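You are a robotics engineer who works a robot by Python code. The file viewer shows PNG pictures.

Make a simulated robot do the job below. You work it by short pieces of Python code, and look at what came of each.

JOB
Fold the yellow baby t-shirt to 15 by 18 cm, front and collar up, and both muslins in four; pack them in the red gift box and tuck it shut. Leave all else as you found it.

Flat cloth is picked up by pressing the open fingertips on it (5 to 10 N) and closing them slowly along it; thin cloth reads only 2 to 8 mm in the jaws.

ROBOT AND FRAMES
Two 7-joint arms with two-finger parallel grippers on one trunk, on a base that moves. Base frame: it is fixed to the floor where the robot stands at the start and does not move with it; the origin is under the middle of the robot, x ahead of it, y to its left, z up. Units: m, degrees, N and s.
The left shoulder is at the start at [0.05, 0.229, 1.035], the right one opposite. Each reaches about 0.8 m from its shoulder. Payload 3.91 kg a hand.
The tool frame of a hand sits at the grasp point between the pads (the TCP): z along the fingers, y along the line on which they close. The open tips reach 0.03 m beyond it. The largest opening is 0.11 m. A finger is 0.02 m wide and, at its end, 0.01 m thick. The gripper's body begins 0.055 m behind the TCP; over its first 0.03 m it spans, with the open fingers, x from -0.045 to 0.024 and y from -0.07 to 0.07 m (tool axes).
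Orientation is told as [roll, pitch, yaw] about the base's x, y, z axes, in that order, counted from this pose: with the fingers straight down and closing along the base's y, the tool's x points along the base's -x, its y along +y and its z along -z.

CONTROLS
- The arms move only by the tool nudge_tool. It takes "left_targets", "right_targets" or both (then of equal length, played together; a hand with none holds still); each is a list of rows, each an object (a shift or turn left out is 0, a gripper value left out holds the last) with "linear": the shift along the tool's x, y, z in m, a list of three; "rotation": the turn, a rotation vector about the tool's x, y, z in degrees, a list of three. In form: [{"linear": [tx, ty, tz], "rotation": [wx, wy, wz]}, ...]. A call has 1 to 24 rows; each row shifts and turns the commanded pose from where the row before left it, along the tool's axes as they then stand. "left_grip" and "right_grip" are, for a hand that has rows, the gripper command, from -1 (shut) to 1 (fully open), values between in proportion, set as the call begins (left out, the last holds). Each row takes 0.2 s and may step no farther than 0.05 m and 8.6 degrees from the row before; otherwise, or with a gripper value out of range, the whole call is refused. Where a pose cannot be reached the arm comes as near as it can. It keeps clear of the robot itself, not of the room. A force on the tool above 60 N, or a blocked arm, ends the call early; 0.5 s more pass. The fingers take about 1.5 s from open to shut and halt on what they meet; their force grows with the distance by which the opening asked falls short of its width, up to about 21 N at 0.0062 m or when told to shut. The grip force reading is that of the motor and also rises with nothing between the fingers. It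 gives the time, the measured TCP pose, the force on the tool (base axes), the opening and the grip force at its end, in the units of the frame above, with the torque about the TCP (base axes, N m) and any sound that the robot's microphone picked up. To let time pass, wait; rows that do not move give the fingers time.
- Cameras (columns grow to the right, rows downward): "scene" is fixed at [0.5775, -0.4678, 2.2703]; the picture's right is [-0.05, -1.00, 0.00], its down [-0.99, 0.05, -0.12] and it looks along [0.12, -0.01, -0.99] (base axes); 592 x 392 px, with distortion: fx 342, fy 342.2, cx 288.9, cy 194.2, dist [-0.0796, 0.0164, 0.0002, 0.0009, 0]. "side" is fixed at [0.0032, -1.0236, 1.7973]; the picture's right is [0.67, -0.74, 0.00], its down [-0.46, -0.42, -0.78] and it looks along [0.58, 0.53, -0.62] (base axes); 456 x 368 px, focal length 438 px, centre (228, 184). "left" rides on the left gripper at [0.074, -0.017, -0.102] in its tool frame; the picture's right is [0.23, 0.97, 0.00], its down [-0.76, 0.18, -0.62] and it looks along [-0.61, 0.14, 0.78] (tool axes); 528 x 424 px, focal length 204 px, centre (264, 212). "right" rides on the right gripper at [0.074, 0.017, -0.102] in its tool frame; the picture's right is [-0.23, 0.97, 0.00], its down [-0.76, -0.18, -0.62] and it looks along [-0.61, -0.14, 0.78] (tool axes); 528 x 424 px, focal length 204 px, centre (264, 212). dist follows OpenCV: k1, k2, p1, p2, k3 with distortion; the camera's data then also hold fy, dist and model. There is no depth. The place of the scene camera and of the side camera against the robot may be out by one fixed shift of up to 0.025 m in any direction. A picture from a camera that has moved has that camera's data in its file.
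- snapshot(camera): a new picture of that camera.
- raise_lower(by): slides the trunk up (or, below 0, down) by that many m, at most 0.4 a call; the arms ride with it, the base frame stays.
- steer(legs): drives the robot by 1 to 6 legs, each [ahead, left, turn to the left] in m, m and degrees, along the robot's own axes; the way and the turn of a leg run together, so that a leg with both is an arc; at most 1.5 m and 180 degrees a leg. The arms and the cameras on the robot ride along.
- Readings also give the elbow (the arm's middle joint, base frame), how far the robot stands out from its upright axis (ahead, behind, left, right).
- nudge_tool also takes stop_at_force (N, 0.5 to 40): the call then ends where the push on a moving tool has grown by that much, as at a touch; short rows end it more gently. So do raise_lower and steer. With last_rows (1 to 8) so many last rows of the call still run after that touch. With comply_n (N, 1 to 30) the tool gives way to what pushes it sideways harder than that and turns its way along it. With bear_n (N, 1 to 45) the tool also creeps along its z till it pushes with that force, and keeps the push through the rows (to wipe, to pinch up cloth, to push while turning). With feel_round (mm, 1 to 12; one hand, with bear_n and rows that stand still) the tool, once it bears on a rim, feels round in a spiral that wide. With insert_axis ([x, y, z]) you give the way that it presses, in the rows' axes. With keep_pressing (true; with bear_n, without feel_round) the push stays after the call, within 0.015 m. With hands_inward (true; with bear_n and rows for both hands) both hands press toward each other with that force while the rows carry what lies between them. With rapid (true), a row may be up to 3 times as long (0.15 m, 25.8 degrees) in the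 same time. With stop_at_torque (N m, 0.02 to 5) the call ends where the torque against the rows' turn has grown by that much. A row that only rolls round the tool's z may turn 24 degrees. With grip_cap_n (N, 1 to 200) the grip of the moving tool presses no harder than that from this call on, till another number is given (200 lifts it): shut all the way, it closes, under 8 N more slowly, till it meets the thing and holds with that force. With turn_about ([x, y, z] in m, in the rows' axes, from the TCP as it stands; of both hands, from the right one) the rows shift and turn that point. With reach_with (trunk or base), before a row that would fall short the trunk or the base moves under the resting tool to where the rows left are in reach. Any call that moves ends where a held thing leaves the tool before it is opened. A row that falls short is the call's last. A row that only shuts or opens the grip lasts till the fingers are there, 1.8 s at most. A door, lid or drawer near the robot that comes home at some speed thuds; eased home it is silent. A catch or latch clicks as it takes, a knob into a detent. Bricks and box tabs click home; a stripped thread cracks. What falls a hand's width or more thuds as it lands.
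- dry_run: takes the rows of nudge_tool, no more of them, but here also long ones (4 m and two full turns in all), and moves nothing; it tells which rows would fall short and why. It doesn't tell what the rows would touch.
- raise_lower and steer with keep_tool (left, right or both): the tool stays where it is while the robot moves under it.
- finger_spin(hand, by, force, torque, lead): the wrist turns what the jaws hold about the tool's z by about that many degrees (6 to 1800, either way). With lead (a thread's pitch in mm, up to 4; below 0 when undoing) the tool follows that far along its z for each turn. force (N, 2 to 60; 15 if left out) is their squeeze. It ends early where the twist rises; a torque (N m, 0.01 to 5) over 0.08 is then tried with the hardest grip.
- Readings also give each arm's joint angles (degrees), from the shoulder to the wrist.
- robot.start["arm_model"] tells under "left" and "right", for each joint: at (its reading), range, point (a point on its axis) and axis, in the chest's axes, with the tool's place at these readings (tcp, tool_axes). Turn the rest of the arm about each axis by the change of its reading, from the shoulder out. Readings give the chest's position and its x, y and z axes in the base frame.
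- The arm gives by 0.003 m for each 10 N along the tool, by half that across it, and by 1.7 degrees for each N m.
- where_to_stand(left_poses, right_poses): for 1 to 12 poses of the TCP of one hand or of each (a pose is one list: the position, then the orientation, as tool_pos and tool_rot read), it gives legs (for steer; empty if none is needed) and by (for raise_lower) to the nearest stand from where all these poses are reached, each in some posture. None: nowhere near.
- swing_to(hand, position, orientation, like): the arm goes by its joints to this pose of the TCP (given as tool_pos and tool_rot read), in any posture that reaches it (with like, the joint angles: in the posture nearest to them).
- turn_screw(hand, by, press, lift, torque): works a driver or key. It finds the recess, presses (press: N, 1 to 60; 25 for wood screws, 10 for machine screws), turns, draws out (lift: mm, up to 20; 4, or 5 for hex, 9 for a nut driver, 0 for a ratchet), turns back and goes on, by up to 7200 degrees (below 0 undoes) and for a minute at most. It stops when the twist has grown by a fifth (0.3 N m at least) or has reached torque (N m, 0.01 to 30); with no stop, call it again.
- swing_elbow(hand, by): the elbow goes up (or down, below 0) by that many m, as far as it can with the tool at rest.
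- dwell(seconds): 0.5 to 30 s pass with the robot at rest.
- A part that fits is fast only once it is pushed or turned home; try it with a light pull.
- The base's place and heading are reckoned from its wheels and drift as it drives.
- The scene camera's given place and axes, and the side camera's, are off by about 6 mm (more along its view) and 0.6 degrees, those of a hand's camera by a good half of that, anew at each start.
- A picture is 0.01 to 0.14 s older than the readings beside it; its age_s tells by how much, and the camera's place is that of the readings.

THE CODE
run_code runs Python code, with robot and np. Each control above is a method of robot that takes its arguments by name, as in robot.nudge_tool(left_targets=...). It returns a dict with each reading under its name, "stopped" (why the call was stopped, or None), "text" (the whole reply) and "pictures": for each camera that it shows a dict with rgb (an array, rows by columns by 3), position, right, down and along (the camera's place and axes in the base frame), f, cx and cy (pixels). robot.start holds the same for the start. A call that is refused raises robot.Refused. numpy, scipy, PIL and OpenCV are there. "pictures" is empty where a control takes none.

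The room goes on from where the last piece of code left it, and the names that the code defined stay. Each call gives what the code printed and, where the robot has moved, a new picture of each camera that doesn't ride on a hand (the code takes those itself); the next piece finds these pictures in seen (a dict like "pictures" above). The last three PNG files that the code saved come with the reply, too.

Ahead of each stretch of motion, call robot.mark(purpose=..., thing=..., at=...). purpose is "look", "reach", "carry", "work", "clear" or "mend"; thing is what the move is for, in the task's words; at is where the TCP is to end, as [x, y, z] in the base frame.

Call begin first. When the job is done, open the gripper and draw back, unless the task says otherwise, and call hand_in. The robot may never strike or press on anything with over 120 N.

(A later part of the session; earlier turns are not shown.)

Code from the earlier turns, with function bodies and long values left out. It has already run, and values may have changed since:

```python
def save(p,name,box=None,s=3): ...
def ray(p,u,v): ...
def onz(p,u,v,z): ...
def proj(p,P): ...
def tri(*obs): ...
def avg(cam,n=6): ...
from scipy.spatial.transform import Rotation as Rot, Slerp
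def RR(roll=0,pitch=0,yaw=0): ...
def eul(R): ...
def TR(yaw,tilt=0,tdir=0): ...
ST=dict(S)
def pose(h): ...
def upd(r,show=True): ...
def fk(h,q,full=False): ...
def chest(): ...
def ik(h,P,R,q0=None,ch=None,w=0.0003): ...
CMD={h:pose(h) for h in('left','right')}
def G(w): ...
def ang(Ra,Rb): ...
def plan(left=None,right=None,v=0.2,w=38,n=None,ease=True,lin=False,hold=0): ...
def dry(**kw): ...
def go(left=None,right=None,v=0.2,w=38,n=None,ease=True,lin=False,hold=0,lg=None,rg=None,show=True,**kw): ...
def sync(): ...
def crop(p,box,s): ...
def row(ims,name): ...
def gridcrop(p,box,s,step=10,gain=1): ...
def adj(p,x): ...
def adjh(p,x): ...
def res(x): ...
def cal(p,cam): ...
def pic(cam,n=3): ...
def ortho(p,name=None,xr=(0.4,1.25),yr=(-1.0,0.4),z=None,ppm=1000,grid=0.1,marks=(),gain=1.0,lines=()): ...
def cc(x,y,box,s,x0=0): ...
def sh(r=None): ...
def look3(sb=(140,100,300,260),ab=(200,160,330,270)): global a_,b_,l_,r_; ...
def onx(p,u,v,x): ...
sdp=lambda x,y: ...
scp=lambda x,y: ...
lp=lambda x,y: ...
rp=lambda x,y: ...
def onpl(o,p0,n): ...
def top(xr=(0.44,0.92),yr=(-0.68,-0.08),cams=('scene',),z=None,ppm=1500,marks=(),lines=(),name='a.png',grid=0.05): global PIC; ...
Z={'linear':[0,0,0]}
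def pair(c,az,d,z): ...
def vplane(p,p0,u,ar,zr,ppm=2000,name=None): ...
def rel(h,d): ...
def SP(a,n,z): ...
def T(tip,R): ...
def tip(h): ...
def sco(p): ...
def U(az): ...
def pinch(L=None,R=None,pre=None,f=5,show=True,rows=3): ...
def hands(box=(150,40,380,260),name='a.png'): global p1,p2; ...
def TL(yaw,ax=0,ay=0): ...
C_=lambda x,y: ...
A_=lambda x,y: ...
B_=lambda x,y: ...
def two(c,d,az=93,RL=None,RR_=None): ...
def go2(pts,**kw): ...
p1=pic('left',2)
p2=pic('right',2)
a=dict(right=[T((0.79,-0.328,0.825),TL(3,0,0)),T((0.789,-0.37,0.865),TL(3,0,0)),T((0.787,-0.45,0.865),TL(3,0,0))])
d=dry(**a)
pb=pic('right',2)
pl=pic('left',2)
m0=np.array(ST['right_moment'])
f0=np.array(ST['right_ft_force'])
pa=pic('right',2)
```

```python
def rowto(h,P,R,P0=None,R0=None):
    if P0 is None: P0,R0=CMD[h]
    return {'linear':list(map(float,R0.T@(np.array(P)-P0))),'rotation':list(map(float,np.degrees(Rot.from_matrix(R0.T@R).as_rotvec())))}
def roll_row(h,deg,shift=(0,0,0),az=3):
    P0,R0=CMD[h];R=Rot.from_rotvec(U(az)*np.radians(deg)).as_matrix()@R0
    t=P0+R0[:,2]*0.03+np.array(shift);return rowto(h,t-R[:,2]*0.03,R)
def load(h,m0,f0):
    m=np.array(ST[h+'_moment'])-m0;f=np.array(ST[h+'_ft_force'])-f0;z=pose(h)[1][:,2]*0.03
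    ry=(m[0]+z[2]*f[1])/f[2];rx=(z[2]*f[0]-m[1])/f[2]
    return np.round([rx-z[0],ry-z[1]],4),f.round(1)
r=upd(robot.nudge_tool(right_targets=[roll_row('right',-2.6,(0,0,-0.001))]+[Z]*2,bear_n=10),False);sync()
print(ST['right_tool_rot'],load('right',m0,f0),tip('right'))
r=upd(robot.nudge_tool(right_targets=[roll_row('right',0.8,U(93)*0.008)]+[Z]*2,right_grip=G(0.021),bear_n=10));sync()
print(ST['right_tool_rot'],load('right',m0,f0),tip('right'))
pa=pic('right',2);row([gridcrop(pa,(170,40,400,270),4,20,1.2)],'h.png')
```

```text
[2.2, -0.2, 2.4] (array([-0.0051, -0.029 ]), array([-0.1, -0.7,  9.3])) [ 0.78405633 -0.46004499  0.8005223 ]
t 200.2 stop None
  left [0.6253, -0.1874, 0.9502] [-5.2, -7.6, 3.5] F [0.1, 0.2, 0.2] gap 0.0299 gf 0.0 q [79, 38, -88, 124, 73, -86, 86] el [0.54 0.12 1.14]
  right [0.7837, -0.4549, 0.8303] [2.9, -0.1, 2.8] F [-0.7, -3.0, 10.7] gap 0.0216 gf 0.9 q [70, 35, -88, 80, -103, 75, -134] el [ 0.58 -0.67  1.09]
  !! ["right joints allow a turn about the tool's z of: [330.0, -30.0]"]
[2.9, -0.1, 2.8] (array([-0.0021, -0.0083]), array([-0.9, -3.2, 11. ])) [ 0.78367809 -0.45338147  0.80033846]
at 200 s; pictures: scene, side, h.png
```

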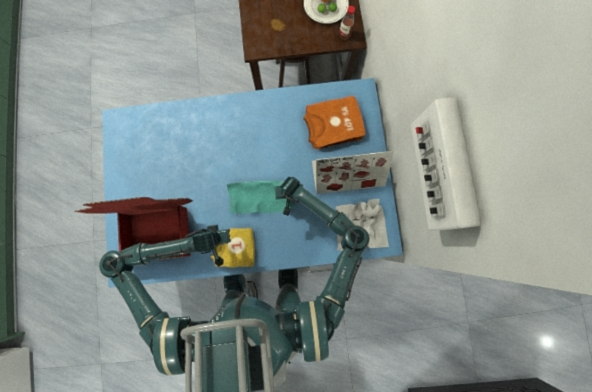

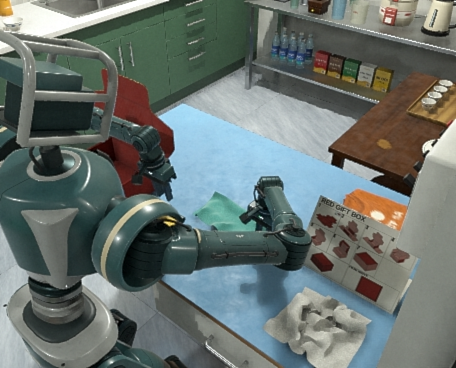

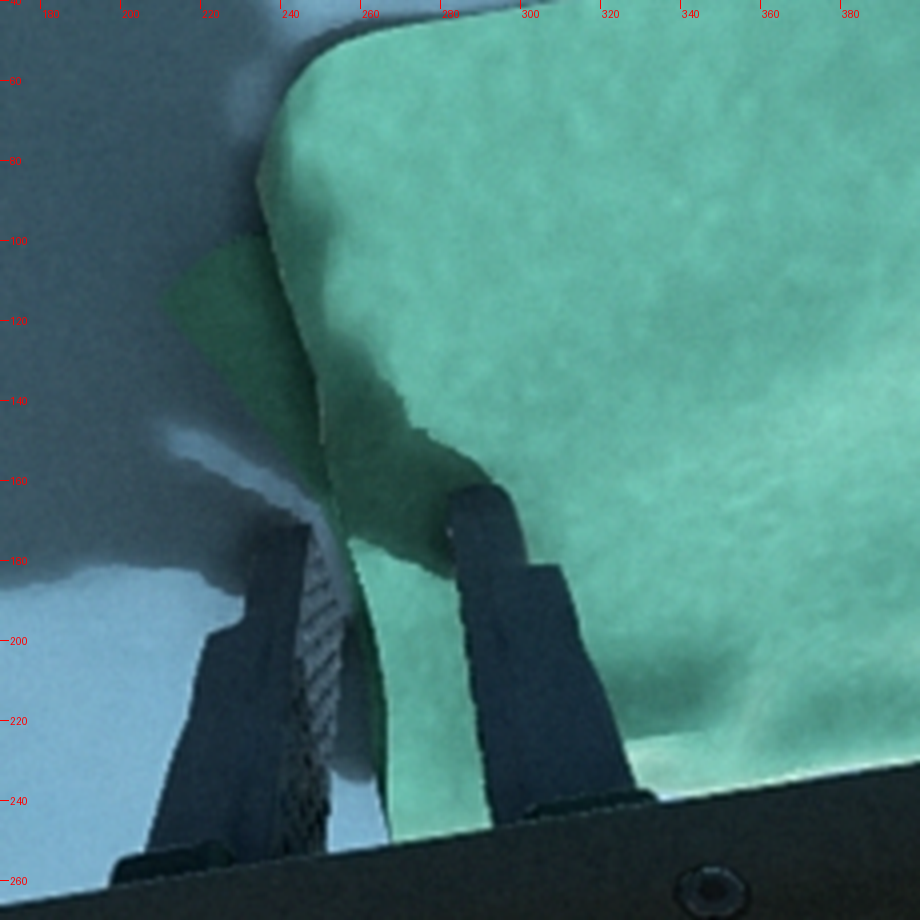

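```python
r=upd(robot.nudge_tool(right_targets=[roll_row('right',1.2,U(93)*0.007)]+[Z]*4,right_grip=-1,bear_n=9));sync()
print(ST['right_tool_rot'],load('right',m0,f0),tip('right'))
pa=pic('right',2);pl=pic('left',2);row([gridcrop(pa,(170,40,400,270),4,20,1.2),gridcrop(pl,(20,100,130,220),7,20,1.2)],'h.png')
```

```text
t 201.4 stop None
  left [0.6253, -0.1873, 0.9501] [-5.2, -7.6, 3.5] F [0.0, 0.1, 0.3] gap 0.0299 gf 0.1 q [79, 38, -88, 124, 73, -86, 86] el [0.54 0.12 1.14]
  right [0.7837, -0.4463, 0.8307] [4.6, -0.3, 2.8] F [-0.4, 0.1, 8.8] gap 0.0025 gf 20.9 q [69, 35, -88, 80, -102, 74, -134] el [ 0.58 -0.67  1.09]
  !! ["right joints allow a turn about the tool's z of: [310.0, -30.0]"]
[4.6, -0.3, 2.8] (array([-0.0047,  0.0045]), array([-0.6, -0.1,  9.1])) [ 0.78373886 -0.44388926  0.80079704]
at 201 s; pictures: scene, side, h.png
```

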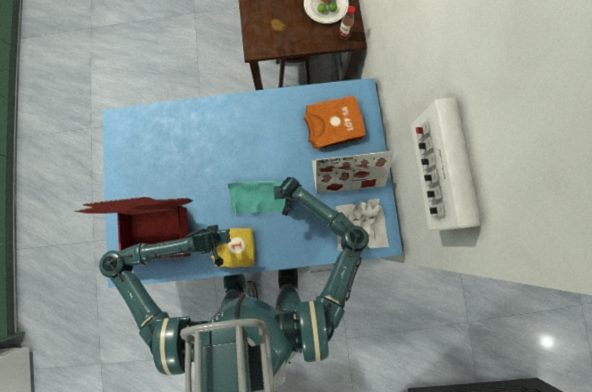

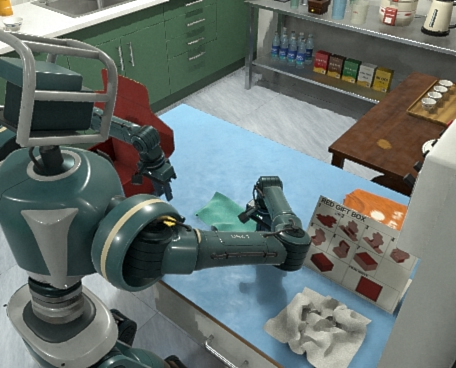

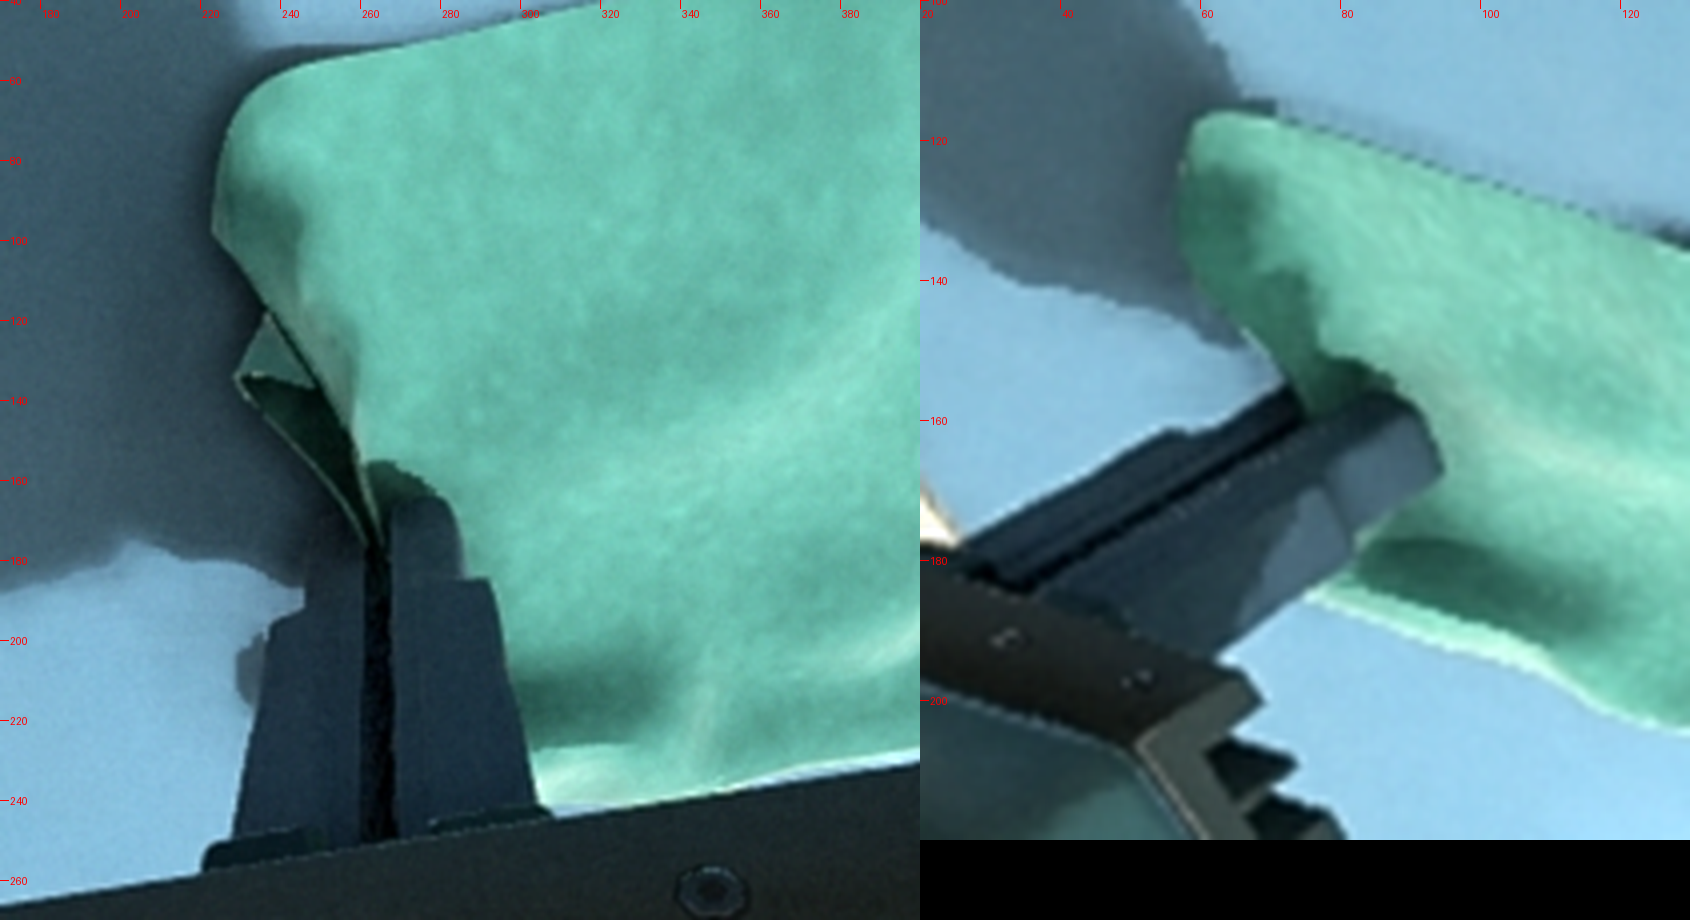

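```python
robot.mark(purpose='work',thing='green muslin, second fold',at=[0.776,-0.225,0.842])
a=dict(right=[T((0.7835,-0.438,0.835),TL(3,0,-2)),T((0.782,-0.40,0.882),TL(3,0,4)),T((0.780,-0.335,0.905),TL(3,0,10)),T((0.778,-0.275,0.885),TL(3,0,10))])
d=dry(**a)
if 'every row' in d['text']:
    r=go(**a,v=0.11)
    top((0.66,0.92),(-0.50,-0.12),('scene','side'),z=0.805,ppm=2400,name='t.png')
    hands((0,0,528,300),'h.png')
```

```text
dry 7 rows: every row is in reach
t 204.2 stop None
  left [0.6257, -0.1877, 0.9502] [-5.1, -7.5, 3.5] F [0.1, 0.1, 0.4] gap 0.0299 gf 0.0 q [79, 38, -88, 124, 73, -86, 86] el [0.54 0.12 1.14]
  right [0.777, -0.2704, 0.9087] [-10.0, 0.4, 2.7] F [-0.1, 0.2, -0.1] gap 0.0025 gf 20.6 q [80, 2, -91, 62, -103, 93, -119] el [ 0.63 -0.5   1.13]
  !! ["right joints allow a turn about the tool's z of: [310.0, -50.0]"]
  off right [-0.001  -0.0006 -0.0058] 0.3
at 205 s; pictures: scene, side, t.png, h.png
```

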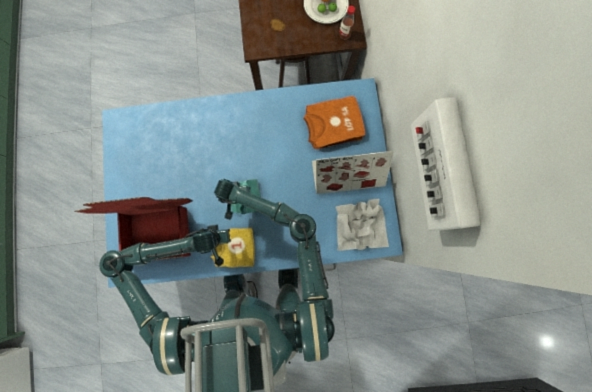

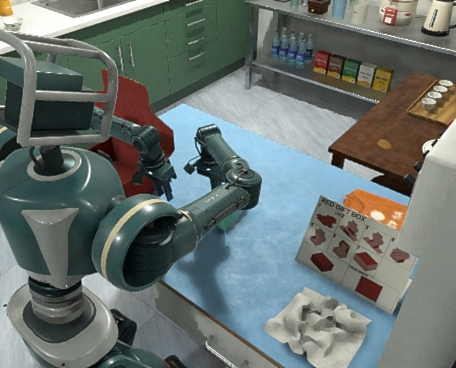

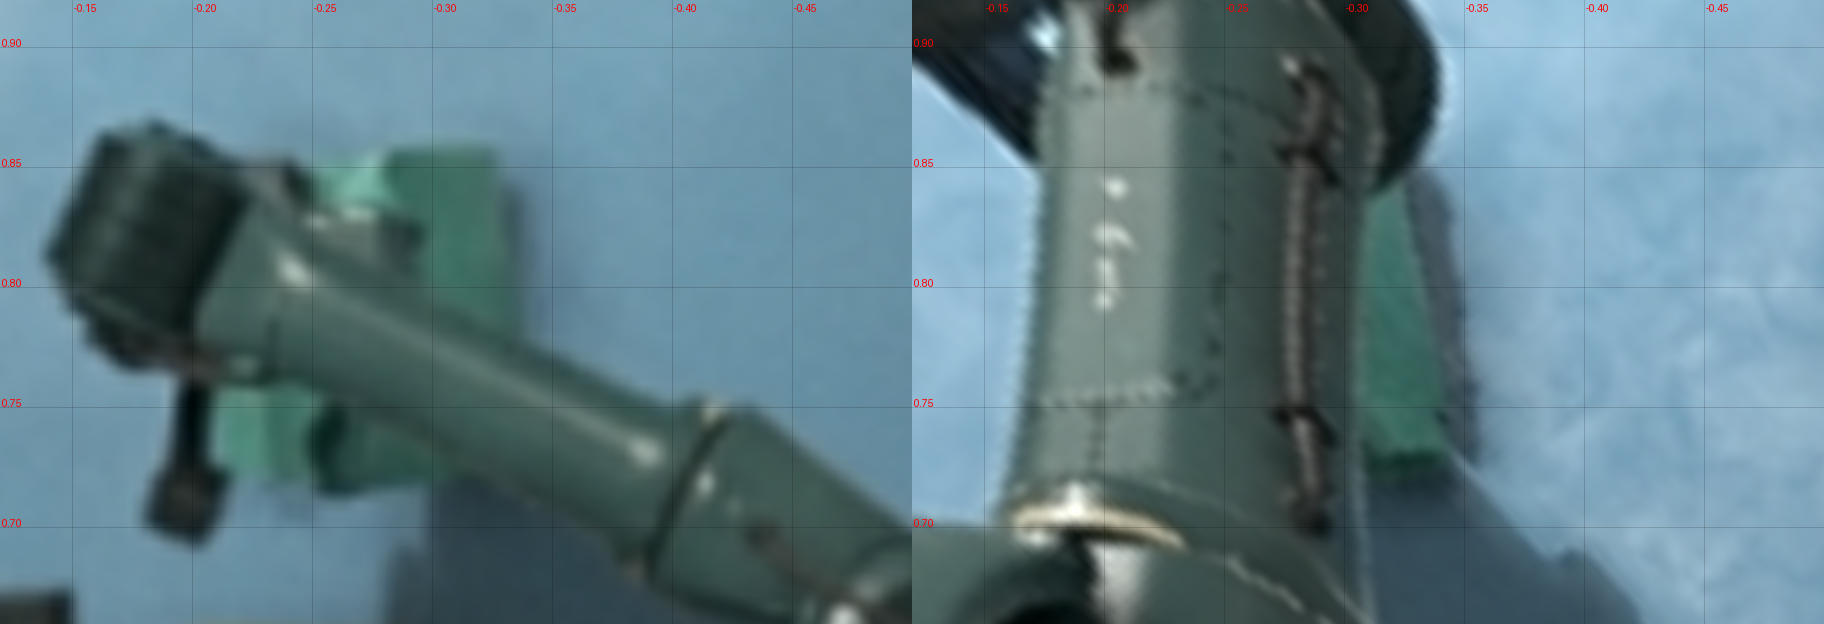

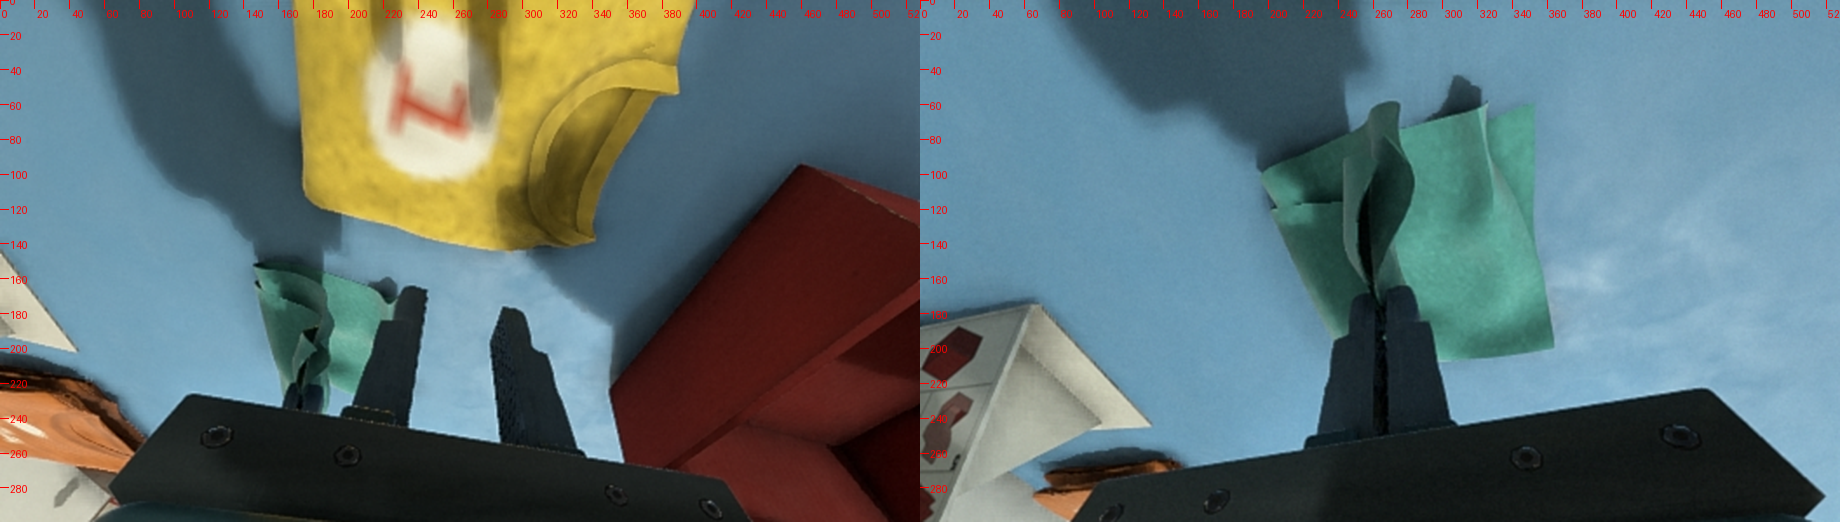

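```python
print(onz(p2,352,60,0.802),onz(p2,363,200,0.812),onz(p2,195,100,0.812),onz(p2,324,60,0.815), tip('right'))
row([gridcrop(p2,(170,40,400,240),4,20,1.3),gridcrop(p1,(130,130,260,250),7,10,1.3)],'h.png')
```

```text
[ 0.72656318 -0.21630603  0.802     ] [ 0.85267674 -0.19714895  0.812     ] [ 0.73159969 -0.34864185  0.812     ] [ 0.72188864 -0.23725588  0.815     ] [ 0.77703937 -0.27561338  0.87915649]
at 205 s; pictures: h.png
```

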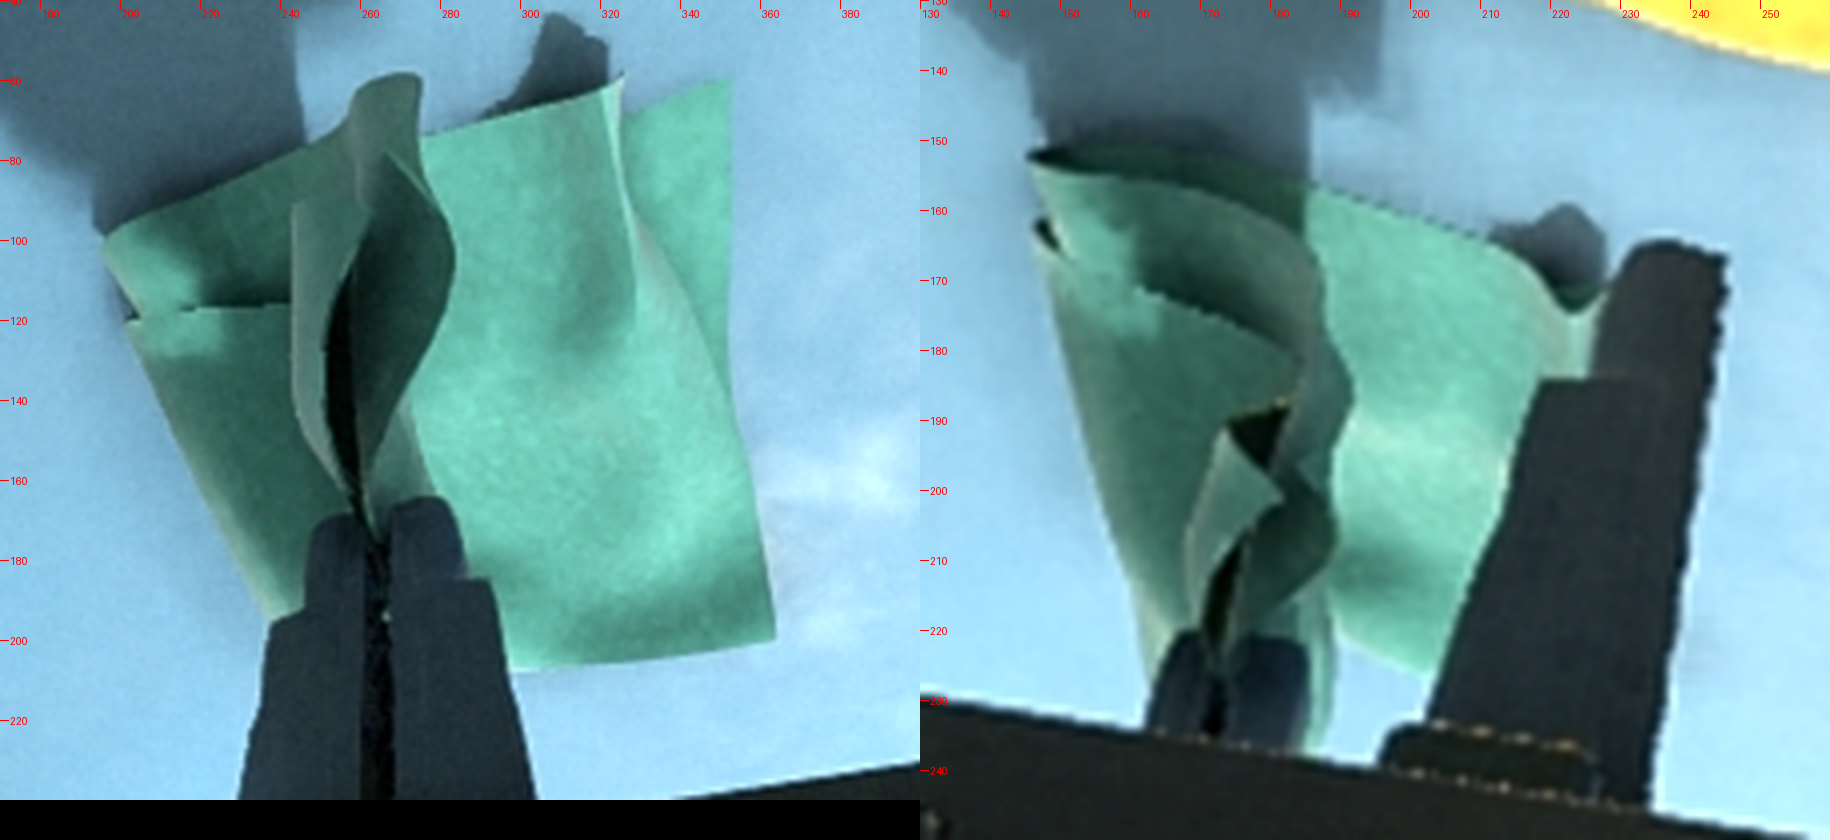

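```python
a=dict(right=[T((0.7765,-0.245,0.852),TL(5,0,11)),T((0.776,-0.229,0.826),TL(6,0,11)),T((0.776,-0.227,0.813),TL(6,0,11))],
       left=[T((0.61,-0.195,0.922),TL(3,-6,5)),T((0.595,-0.20,0.923),TL(3,-4,5)),T((0.585,-0.205,0.924),TL(3,-2,5))])
d=dry(**a)
if 'every row' in d['text']:
    r=go(**a,v=0.08);pa=pic('right',2)
    print(tip('right'))
    row([gridcrop(pa,(130,20,400,240),4,20,1.3),ortho(pic('scene',4),None,(0.66,0.92),(-0.40,-0.12),0.81,3000,0.05,())],'h.png')
```

```text
dry 4 rows: every row is in reach
t 206.5 stop None
  left [0.5847, -0.2026, 0.9536] [-5.2, -1.6, 3.1] F [0.2, 0.4, 0.2] gap 0.0299 gf 0.0 q [78, 36, -86, 127, 78, -88, 91] el [0.55 0.11 1.13]
  right [0.7754, -0.2212, 0.843] [-11.0, 1.3, 6.1] F [-0.1, 0.3, 0.2] gap 0.0025 gf 20.6 q [74, -12, -95, 41, -105, 86, -128] el [ 0.6  -0.42  1.1 ]
  !! ["left joints allow a turn about the tool's z of: [260.0, -80.0]", "right joints allow a turn about the tool's z of: [300.0, -40.0]"]
[ 0.77534395 -0.22696286  0.81355876]
at 206 s; pictures: scene, side, h.png
```

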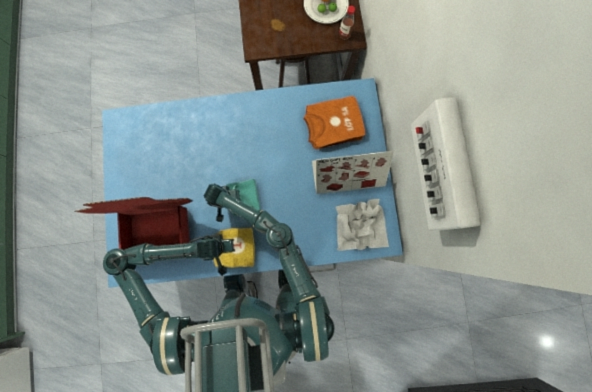

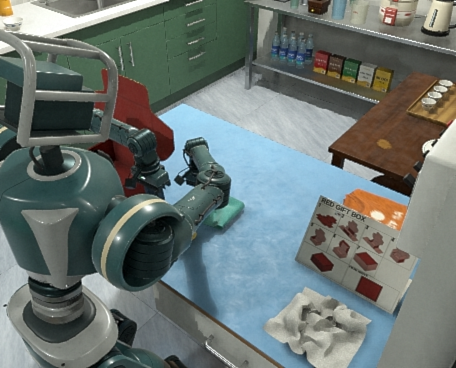

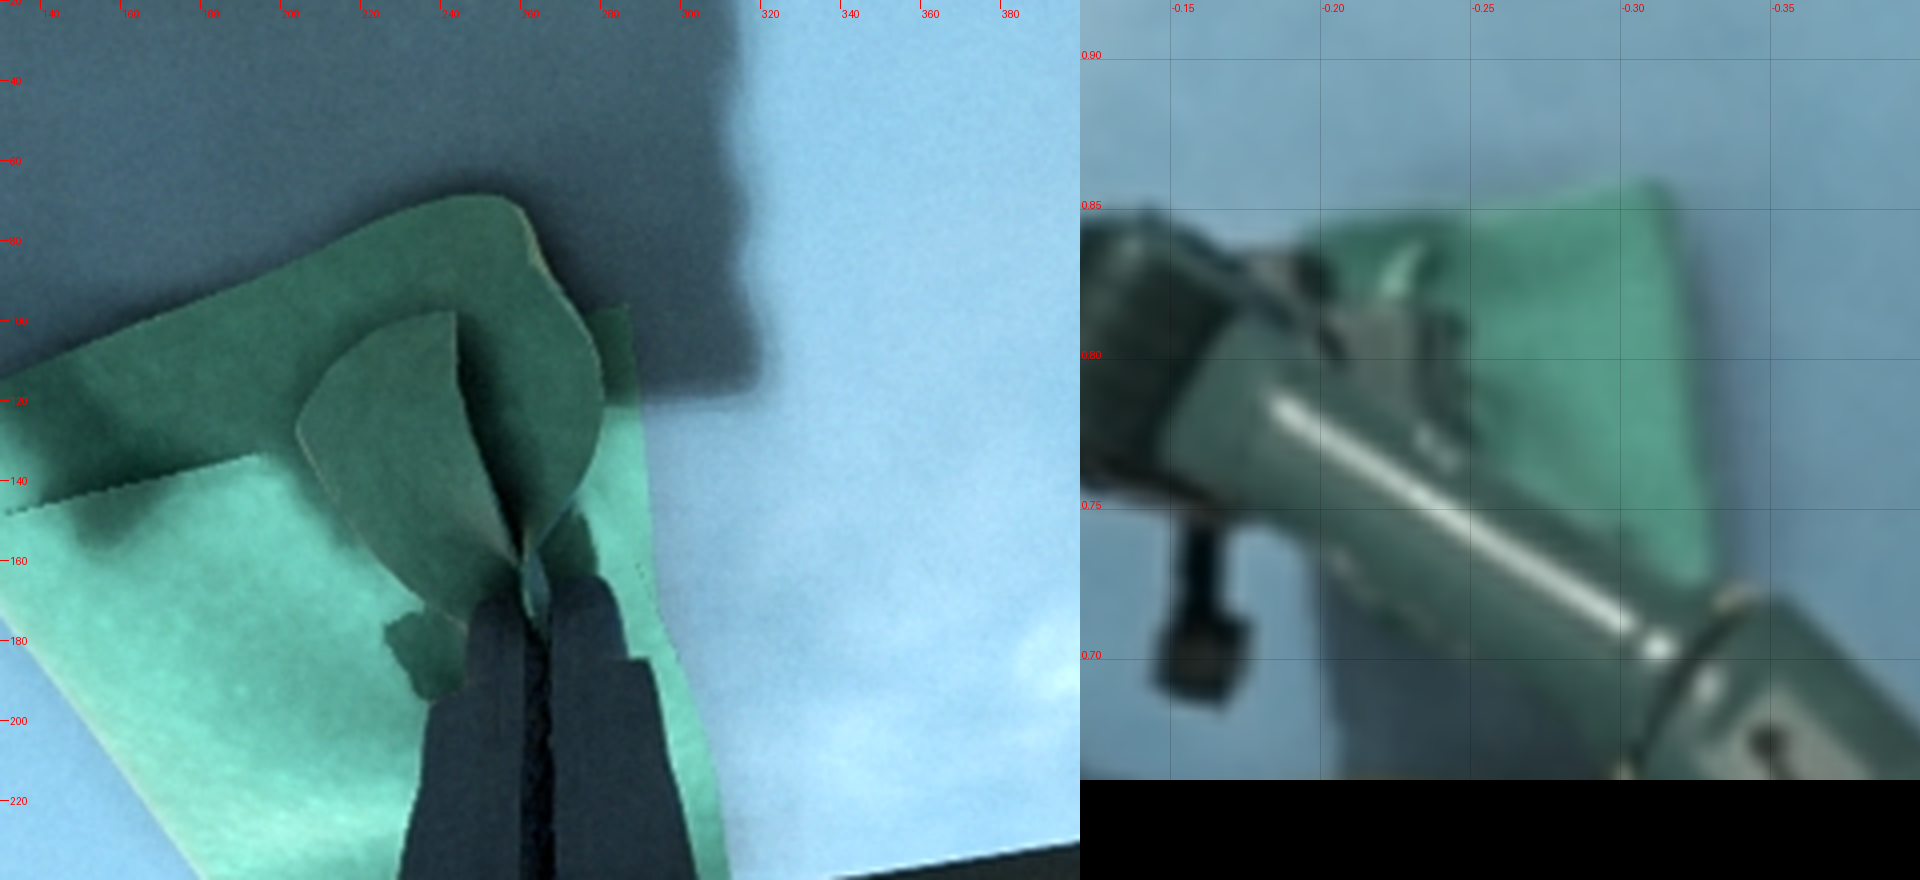

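```python
robot.mark(purpose='clear',thing='green muslin',at=[0.776,-0.225,0.845])
r=go(right=[T((0.7755,-0.227,0.817),TL(6,0,6))],n=2,hold=1,rg=0.046);pa=pic('right',2)
print(tip('right'))
row([gridcrop(pa,(130,20,400,240),4,20,1.3),gridcrop(pic('left',2),(130,130,300,290),5,10,1.3)],'h.png')
```

```text
t 207.2 stop None
  left [0.5849, -0.2027, 0.9537] [-5.2, -1.7, 3.0] F [0.3, 0.3, 0.1] gap 0.0299 gf 0.1 q [78, 36, -86, 127, 78, -88, 91] el [0.55 0.11 1.13]
  right [0.7763, -0.2246, 0.8469] [-6.1, 0.8, 5.9] F [-0.1, 0.1, 0.0] gap 0.0457 gf 0.1 q [74, -7, -93, 48, -104, 84, -126] el [ 0.61 -0.45  1.1 ]
  !! ["right joints allow a turn about the tool's z of: [310.0, -40.0]"]
[ 0.77621341 -0.22781385  0.81707277]
at 207 s; pictures: scene, side, h.png
```

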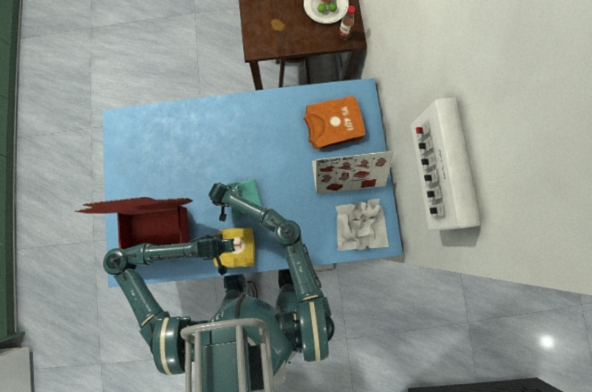

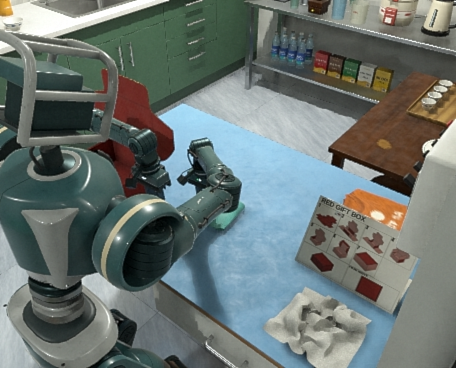

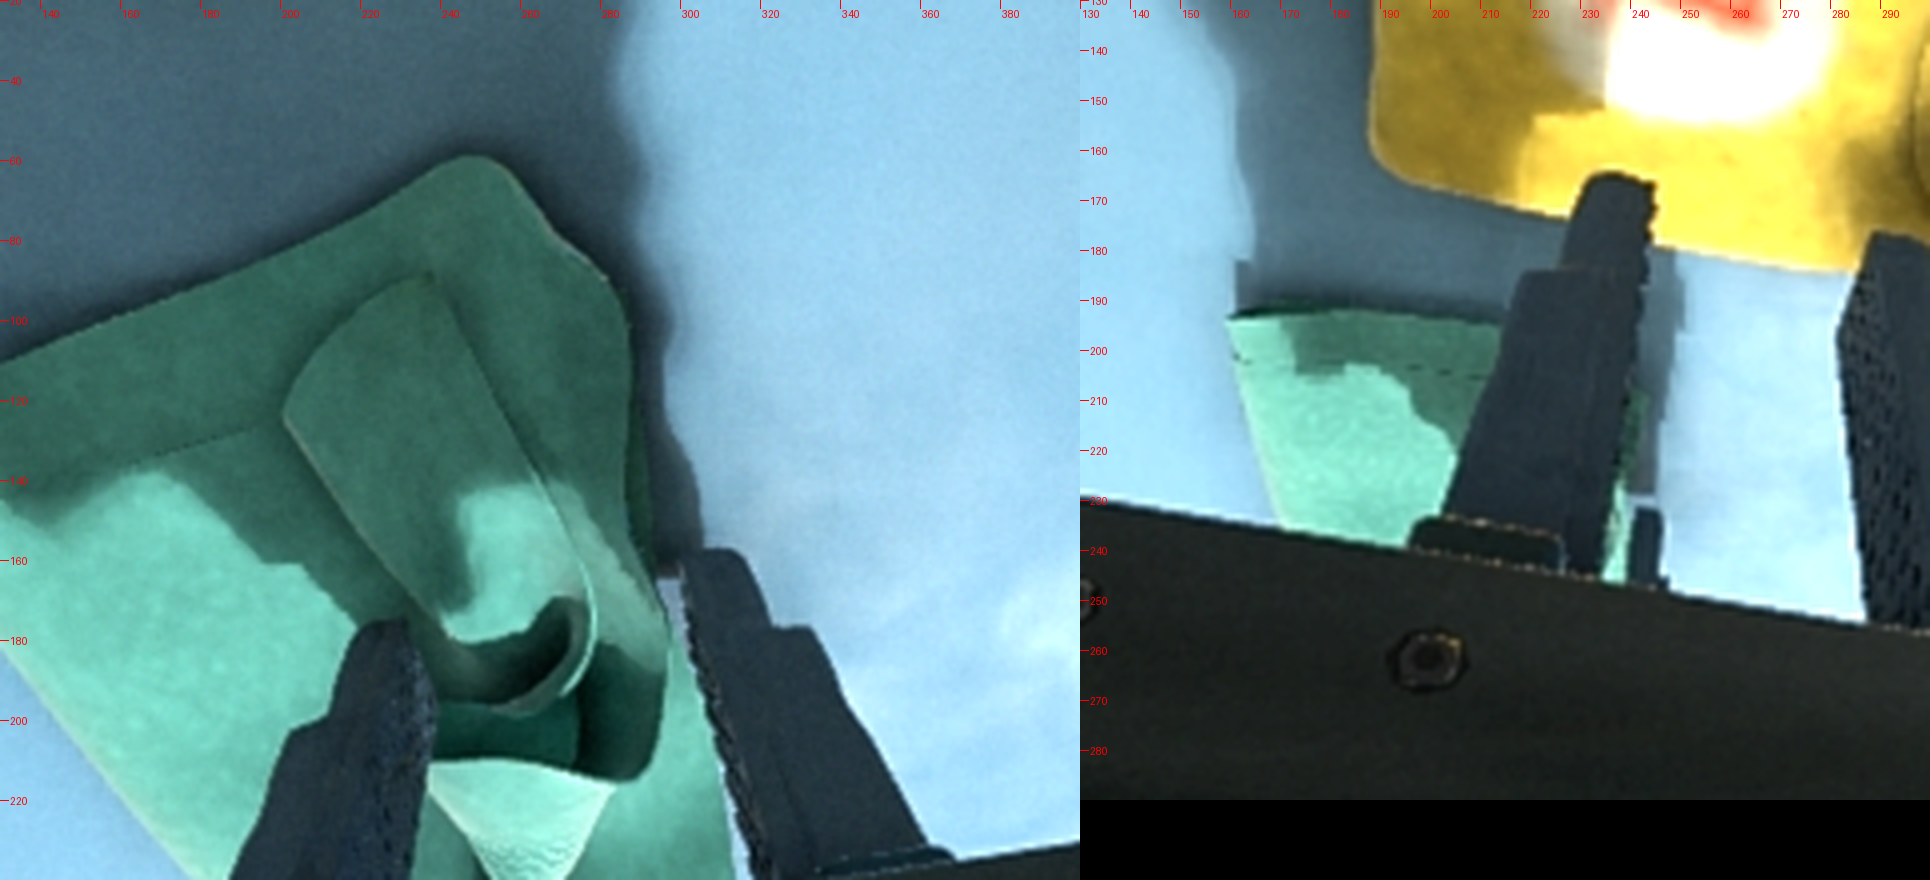

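```python
def FT(f,R,side,gap):
    """pose such that the pad edge of the finger on tool side (+1/-1 along tool y) is at f"""
    return T(np.array(f,float)-side*R[:,1]*gap/2,R)
g=0.046
print(CMD['right'][1][:,1])
robot.mark(purpose='work',thing='green muslin, smoothing its edge',at=[0.774,-0.18,0.845])
a=dict(right=[FT((0.777,-0.254,0.810),TL(6,0,-1),-1,g),FT((0.775,-0.232,0.811),TL(6,0,-6),-1,g),FT((0.773,-0.212,0.812),TL(6,0,-10),-1,g),FT((0.772,-0.194,0.811),TL(6,0,-13),-1,g),FT((0.772,-0.192,0.835),TL(6,0,-14),-1,g),FT((0.765,-0.24,0.885),TL(5,0,-8),-1,g),T((0.755,-0.28,0.90),TL(3,0,0))])
d=dry(**a)
if 'every row' in d['text']:
    r=go(**a,v=0.06)
    top((0.66,0.92),(-0.40,-0.14),('scene','right'),z=0.81,ppm=3000,name='t.png')
    hands((130,40,430,290),'h.png')
```

```text
[-0.10368634  0.98891824 -0.10625371]
dry 8 rows: every row is in reach
t 211.5 stop None
  left [0.5849, -0.2028, 0.9537] [-5.2, -1.6, 3.0] F [0.3, 0.3, 0.2] gap 0.0299 gf 0.0 q [78, 36, -86, 127, 78, -88, 91] el [0.55 0.11 1.13]
  right [0.7545, -0.2801, 0.9296] [0.1, -0.3, 3.2] F [0.2, 0.1, -0.1] gap 0.0457 gf 0.1 q [80, 12, -87, 78, -100, 88, -114] el [ 0.63 -0.55  1.13]
  !! ["right joints allow a turn about the tool's z of: [300.0, -50.0]"]
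at 212 s; pictures: scene, side, t.png, h.png
```

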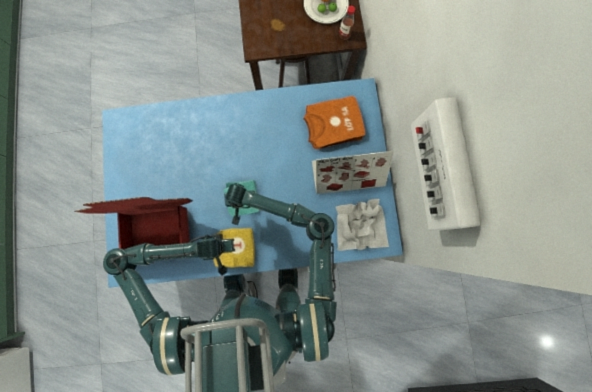

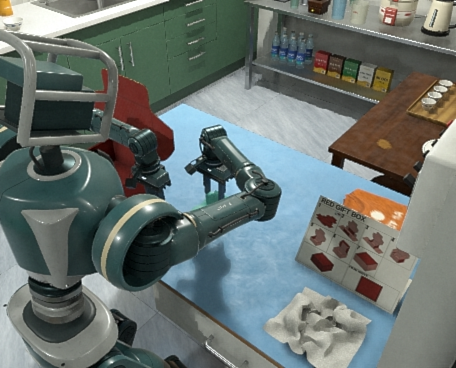

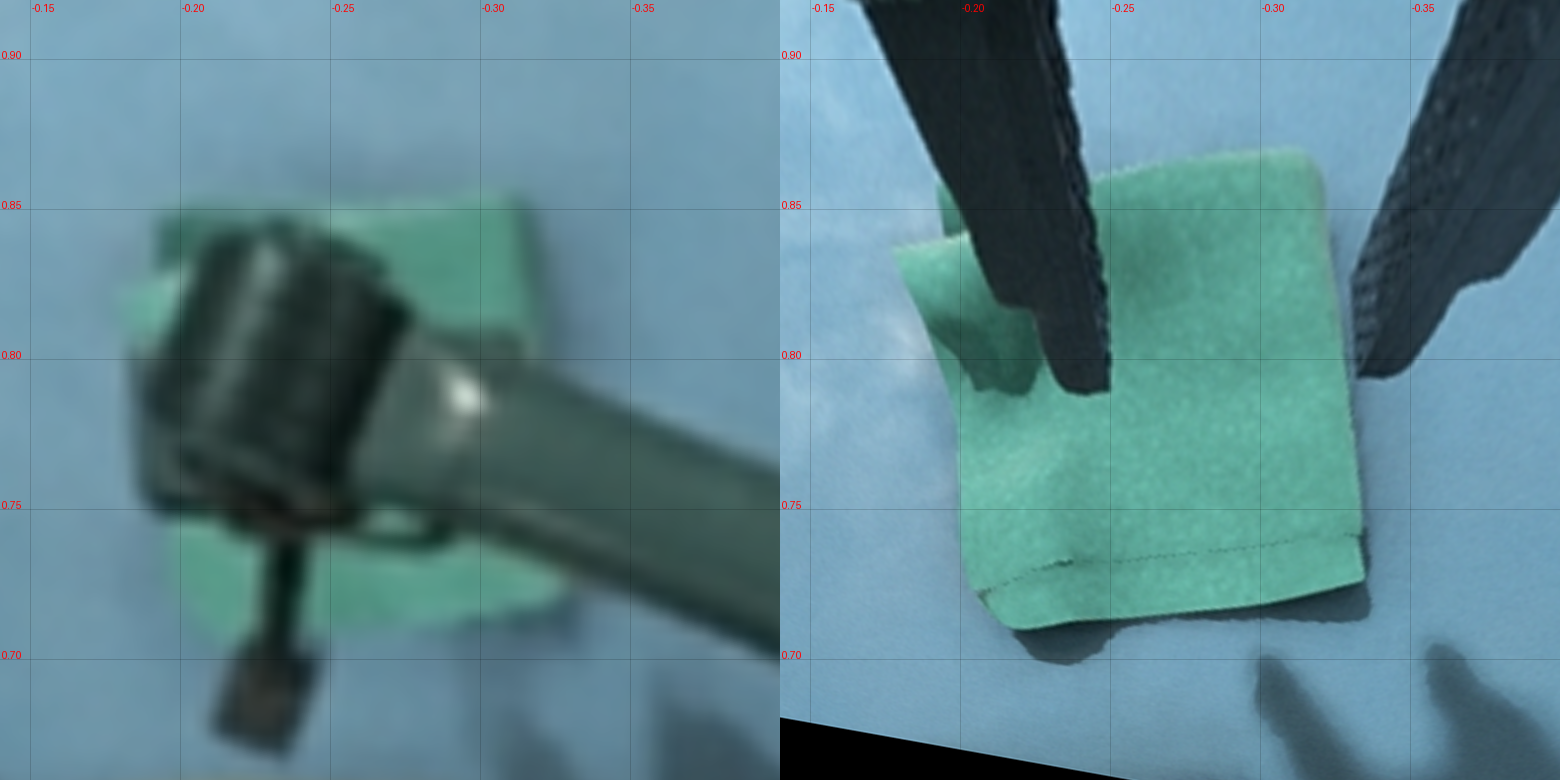

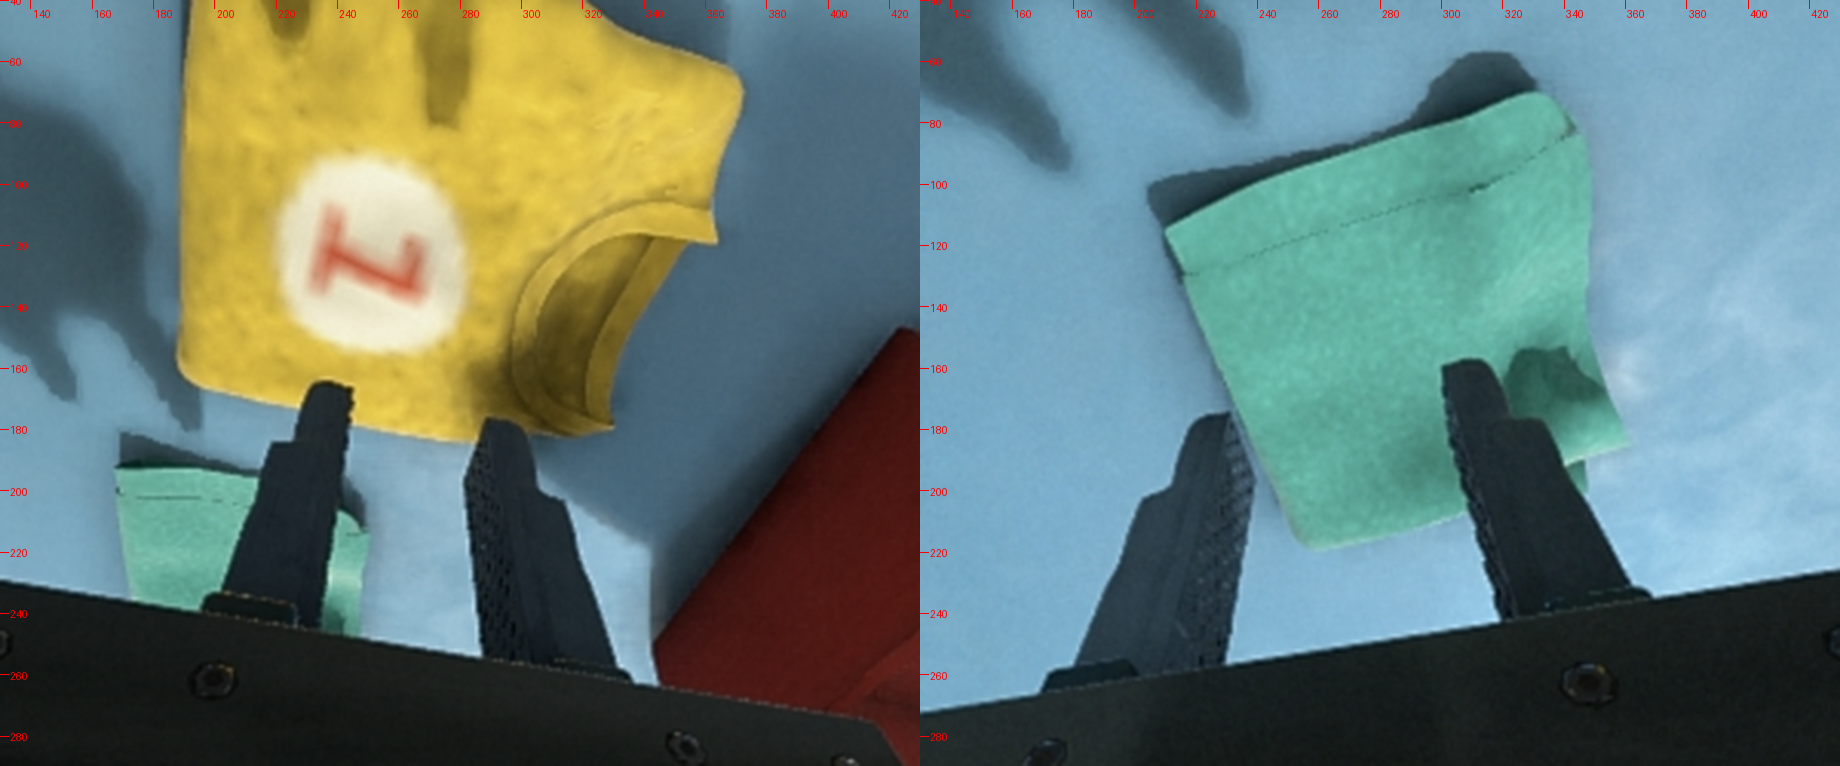

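```python
top((0.48,0.80),(-0.92,-0.58),('scene','side'),z=0.806,ppm=2700,name='t.png')
row([gridcrop(PIC['side'],(255,275,385,368),8,10,0.95),gridcrop(PIC['scene'],(330,190,400,260),10.6,10,1.1)],'s.png')
```

```text
at 212 s; pictures: t.png, s.png
```

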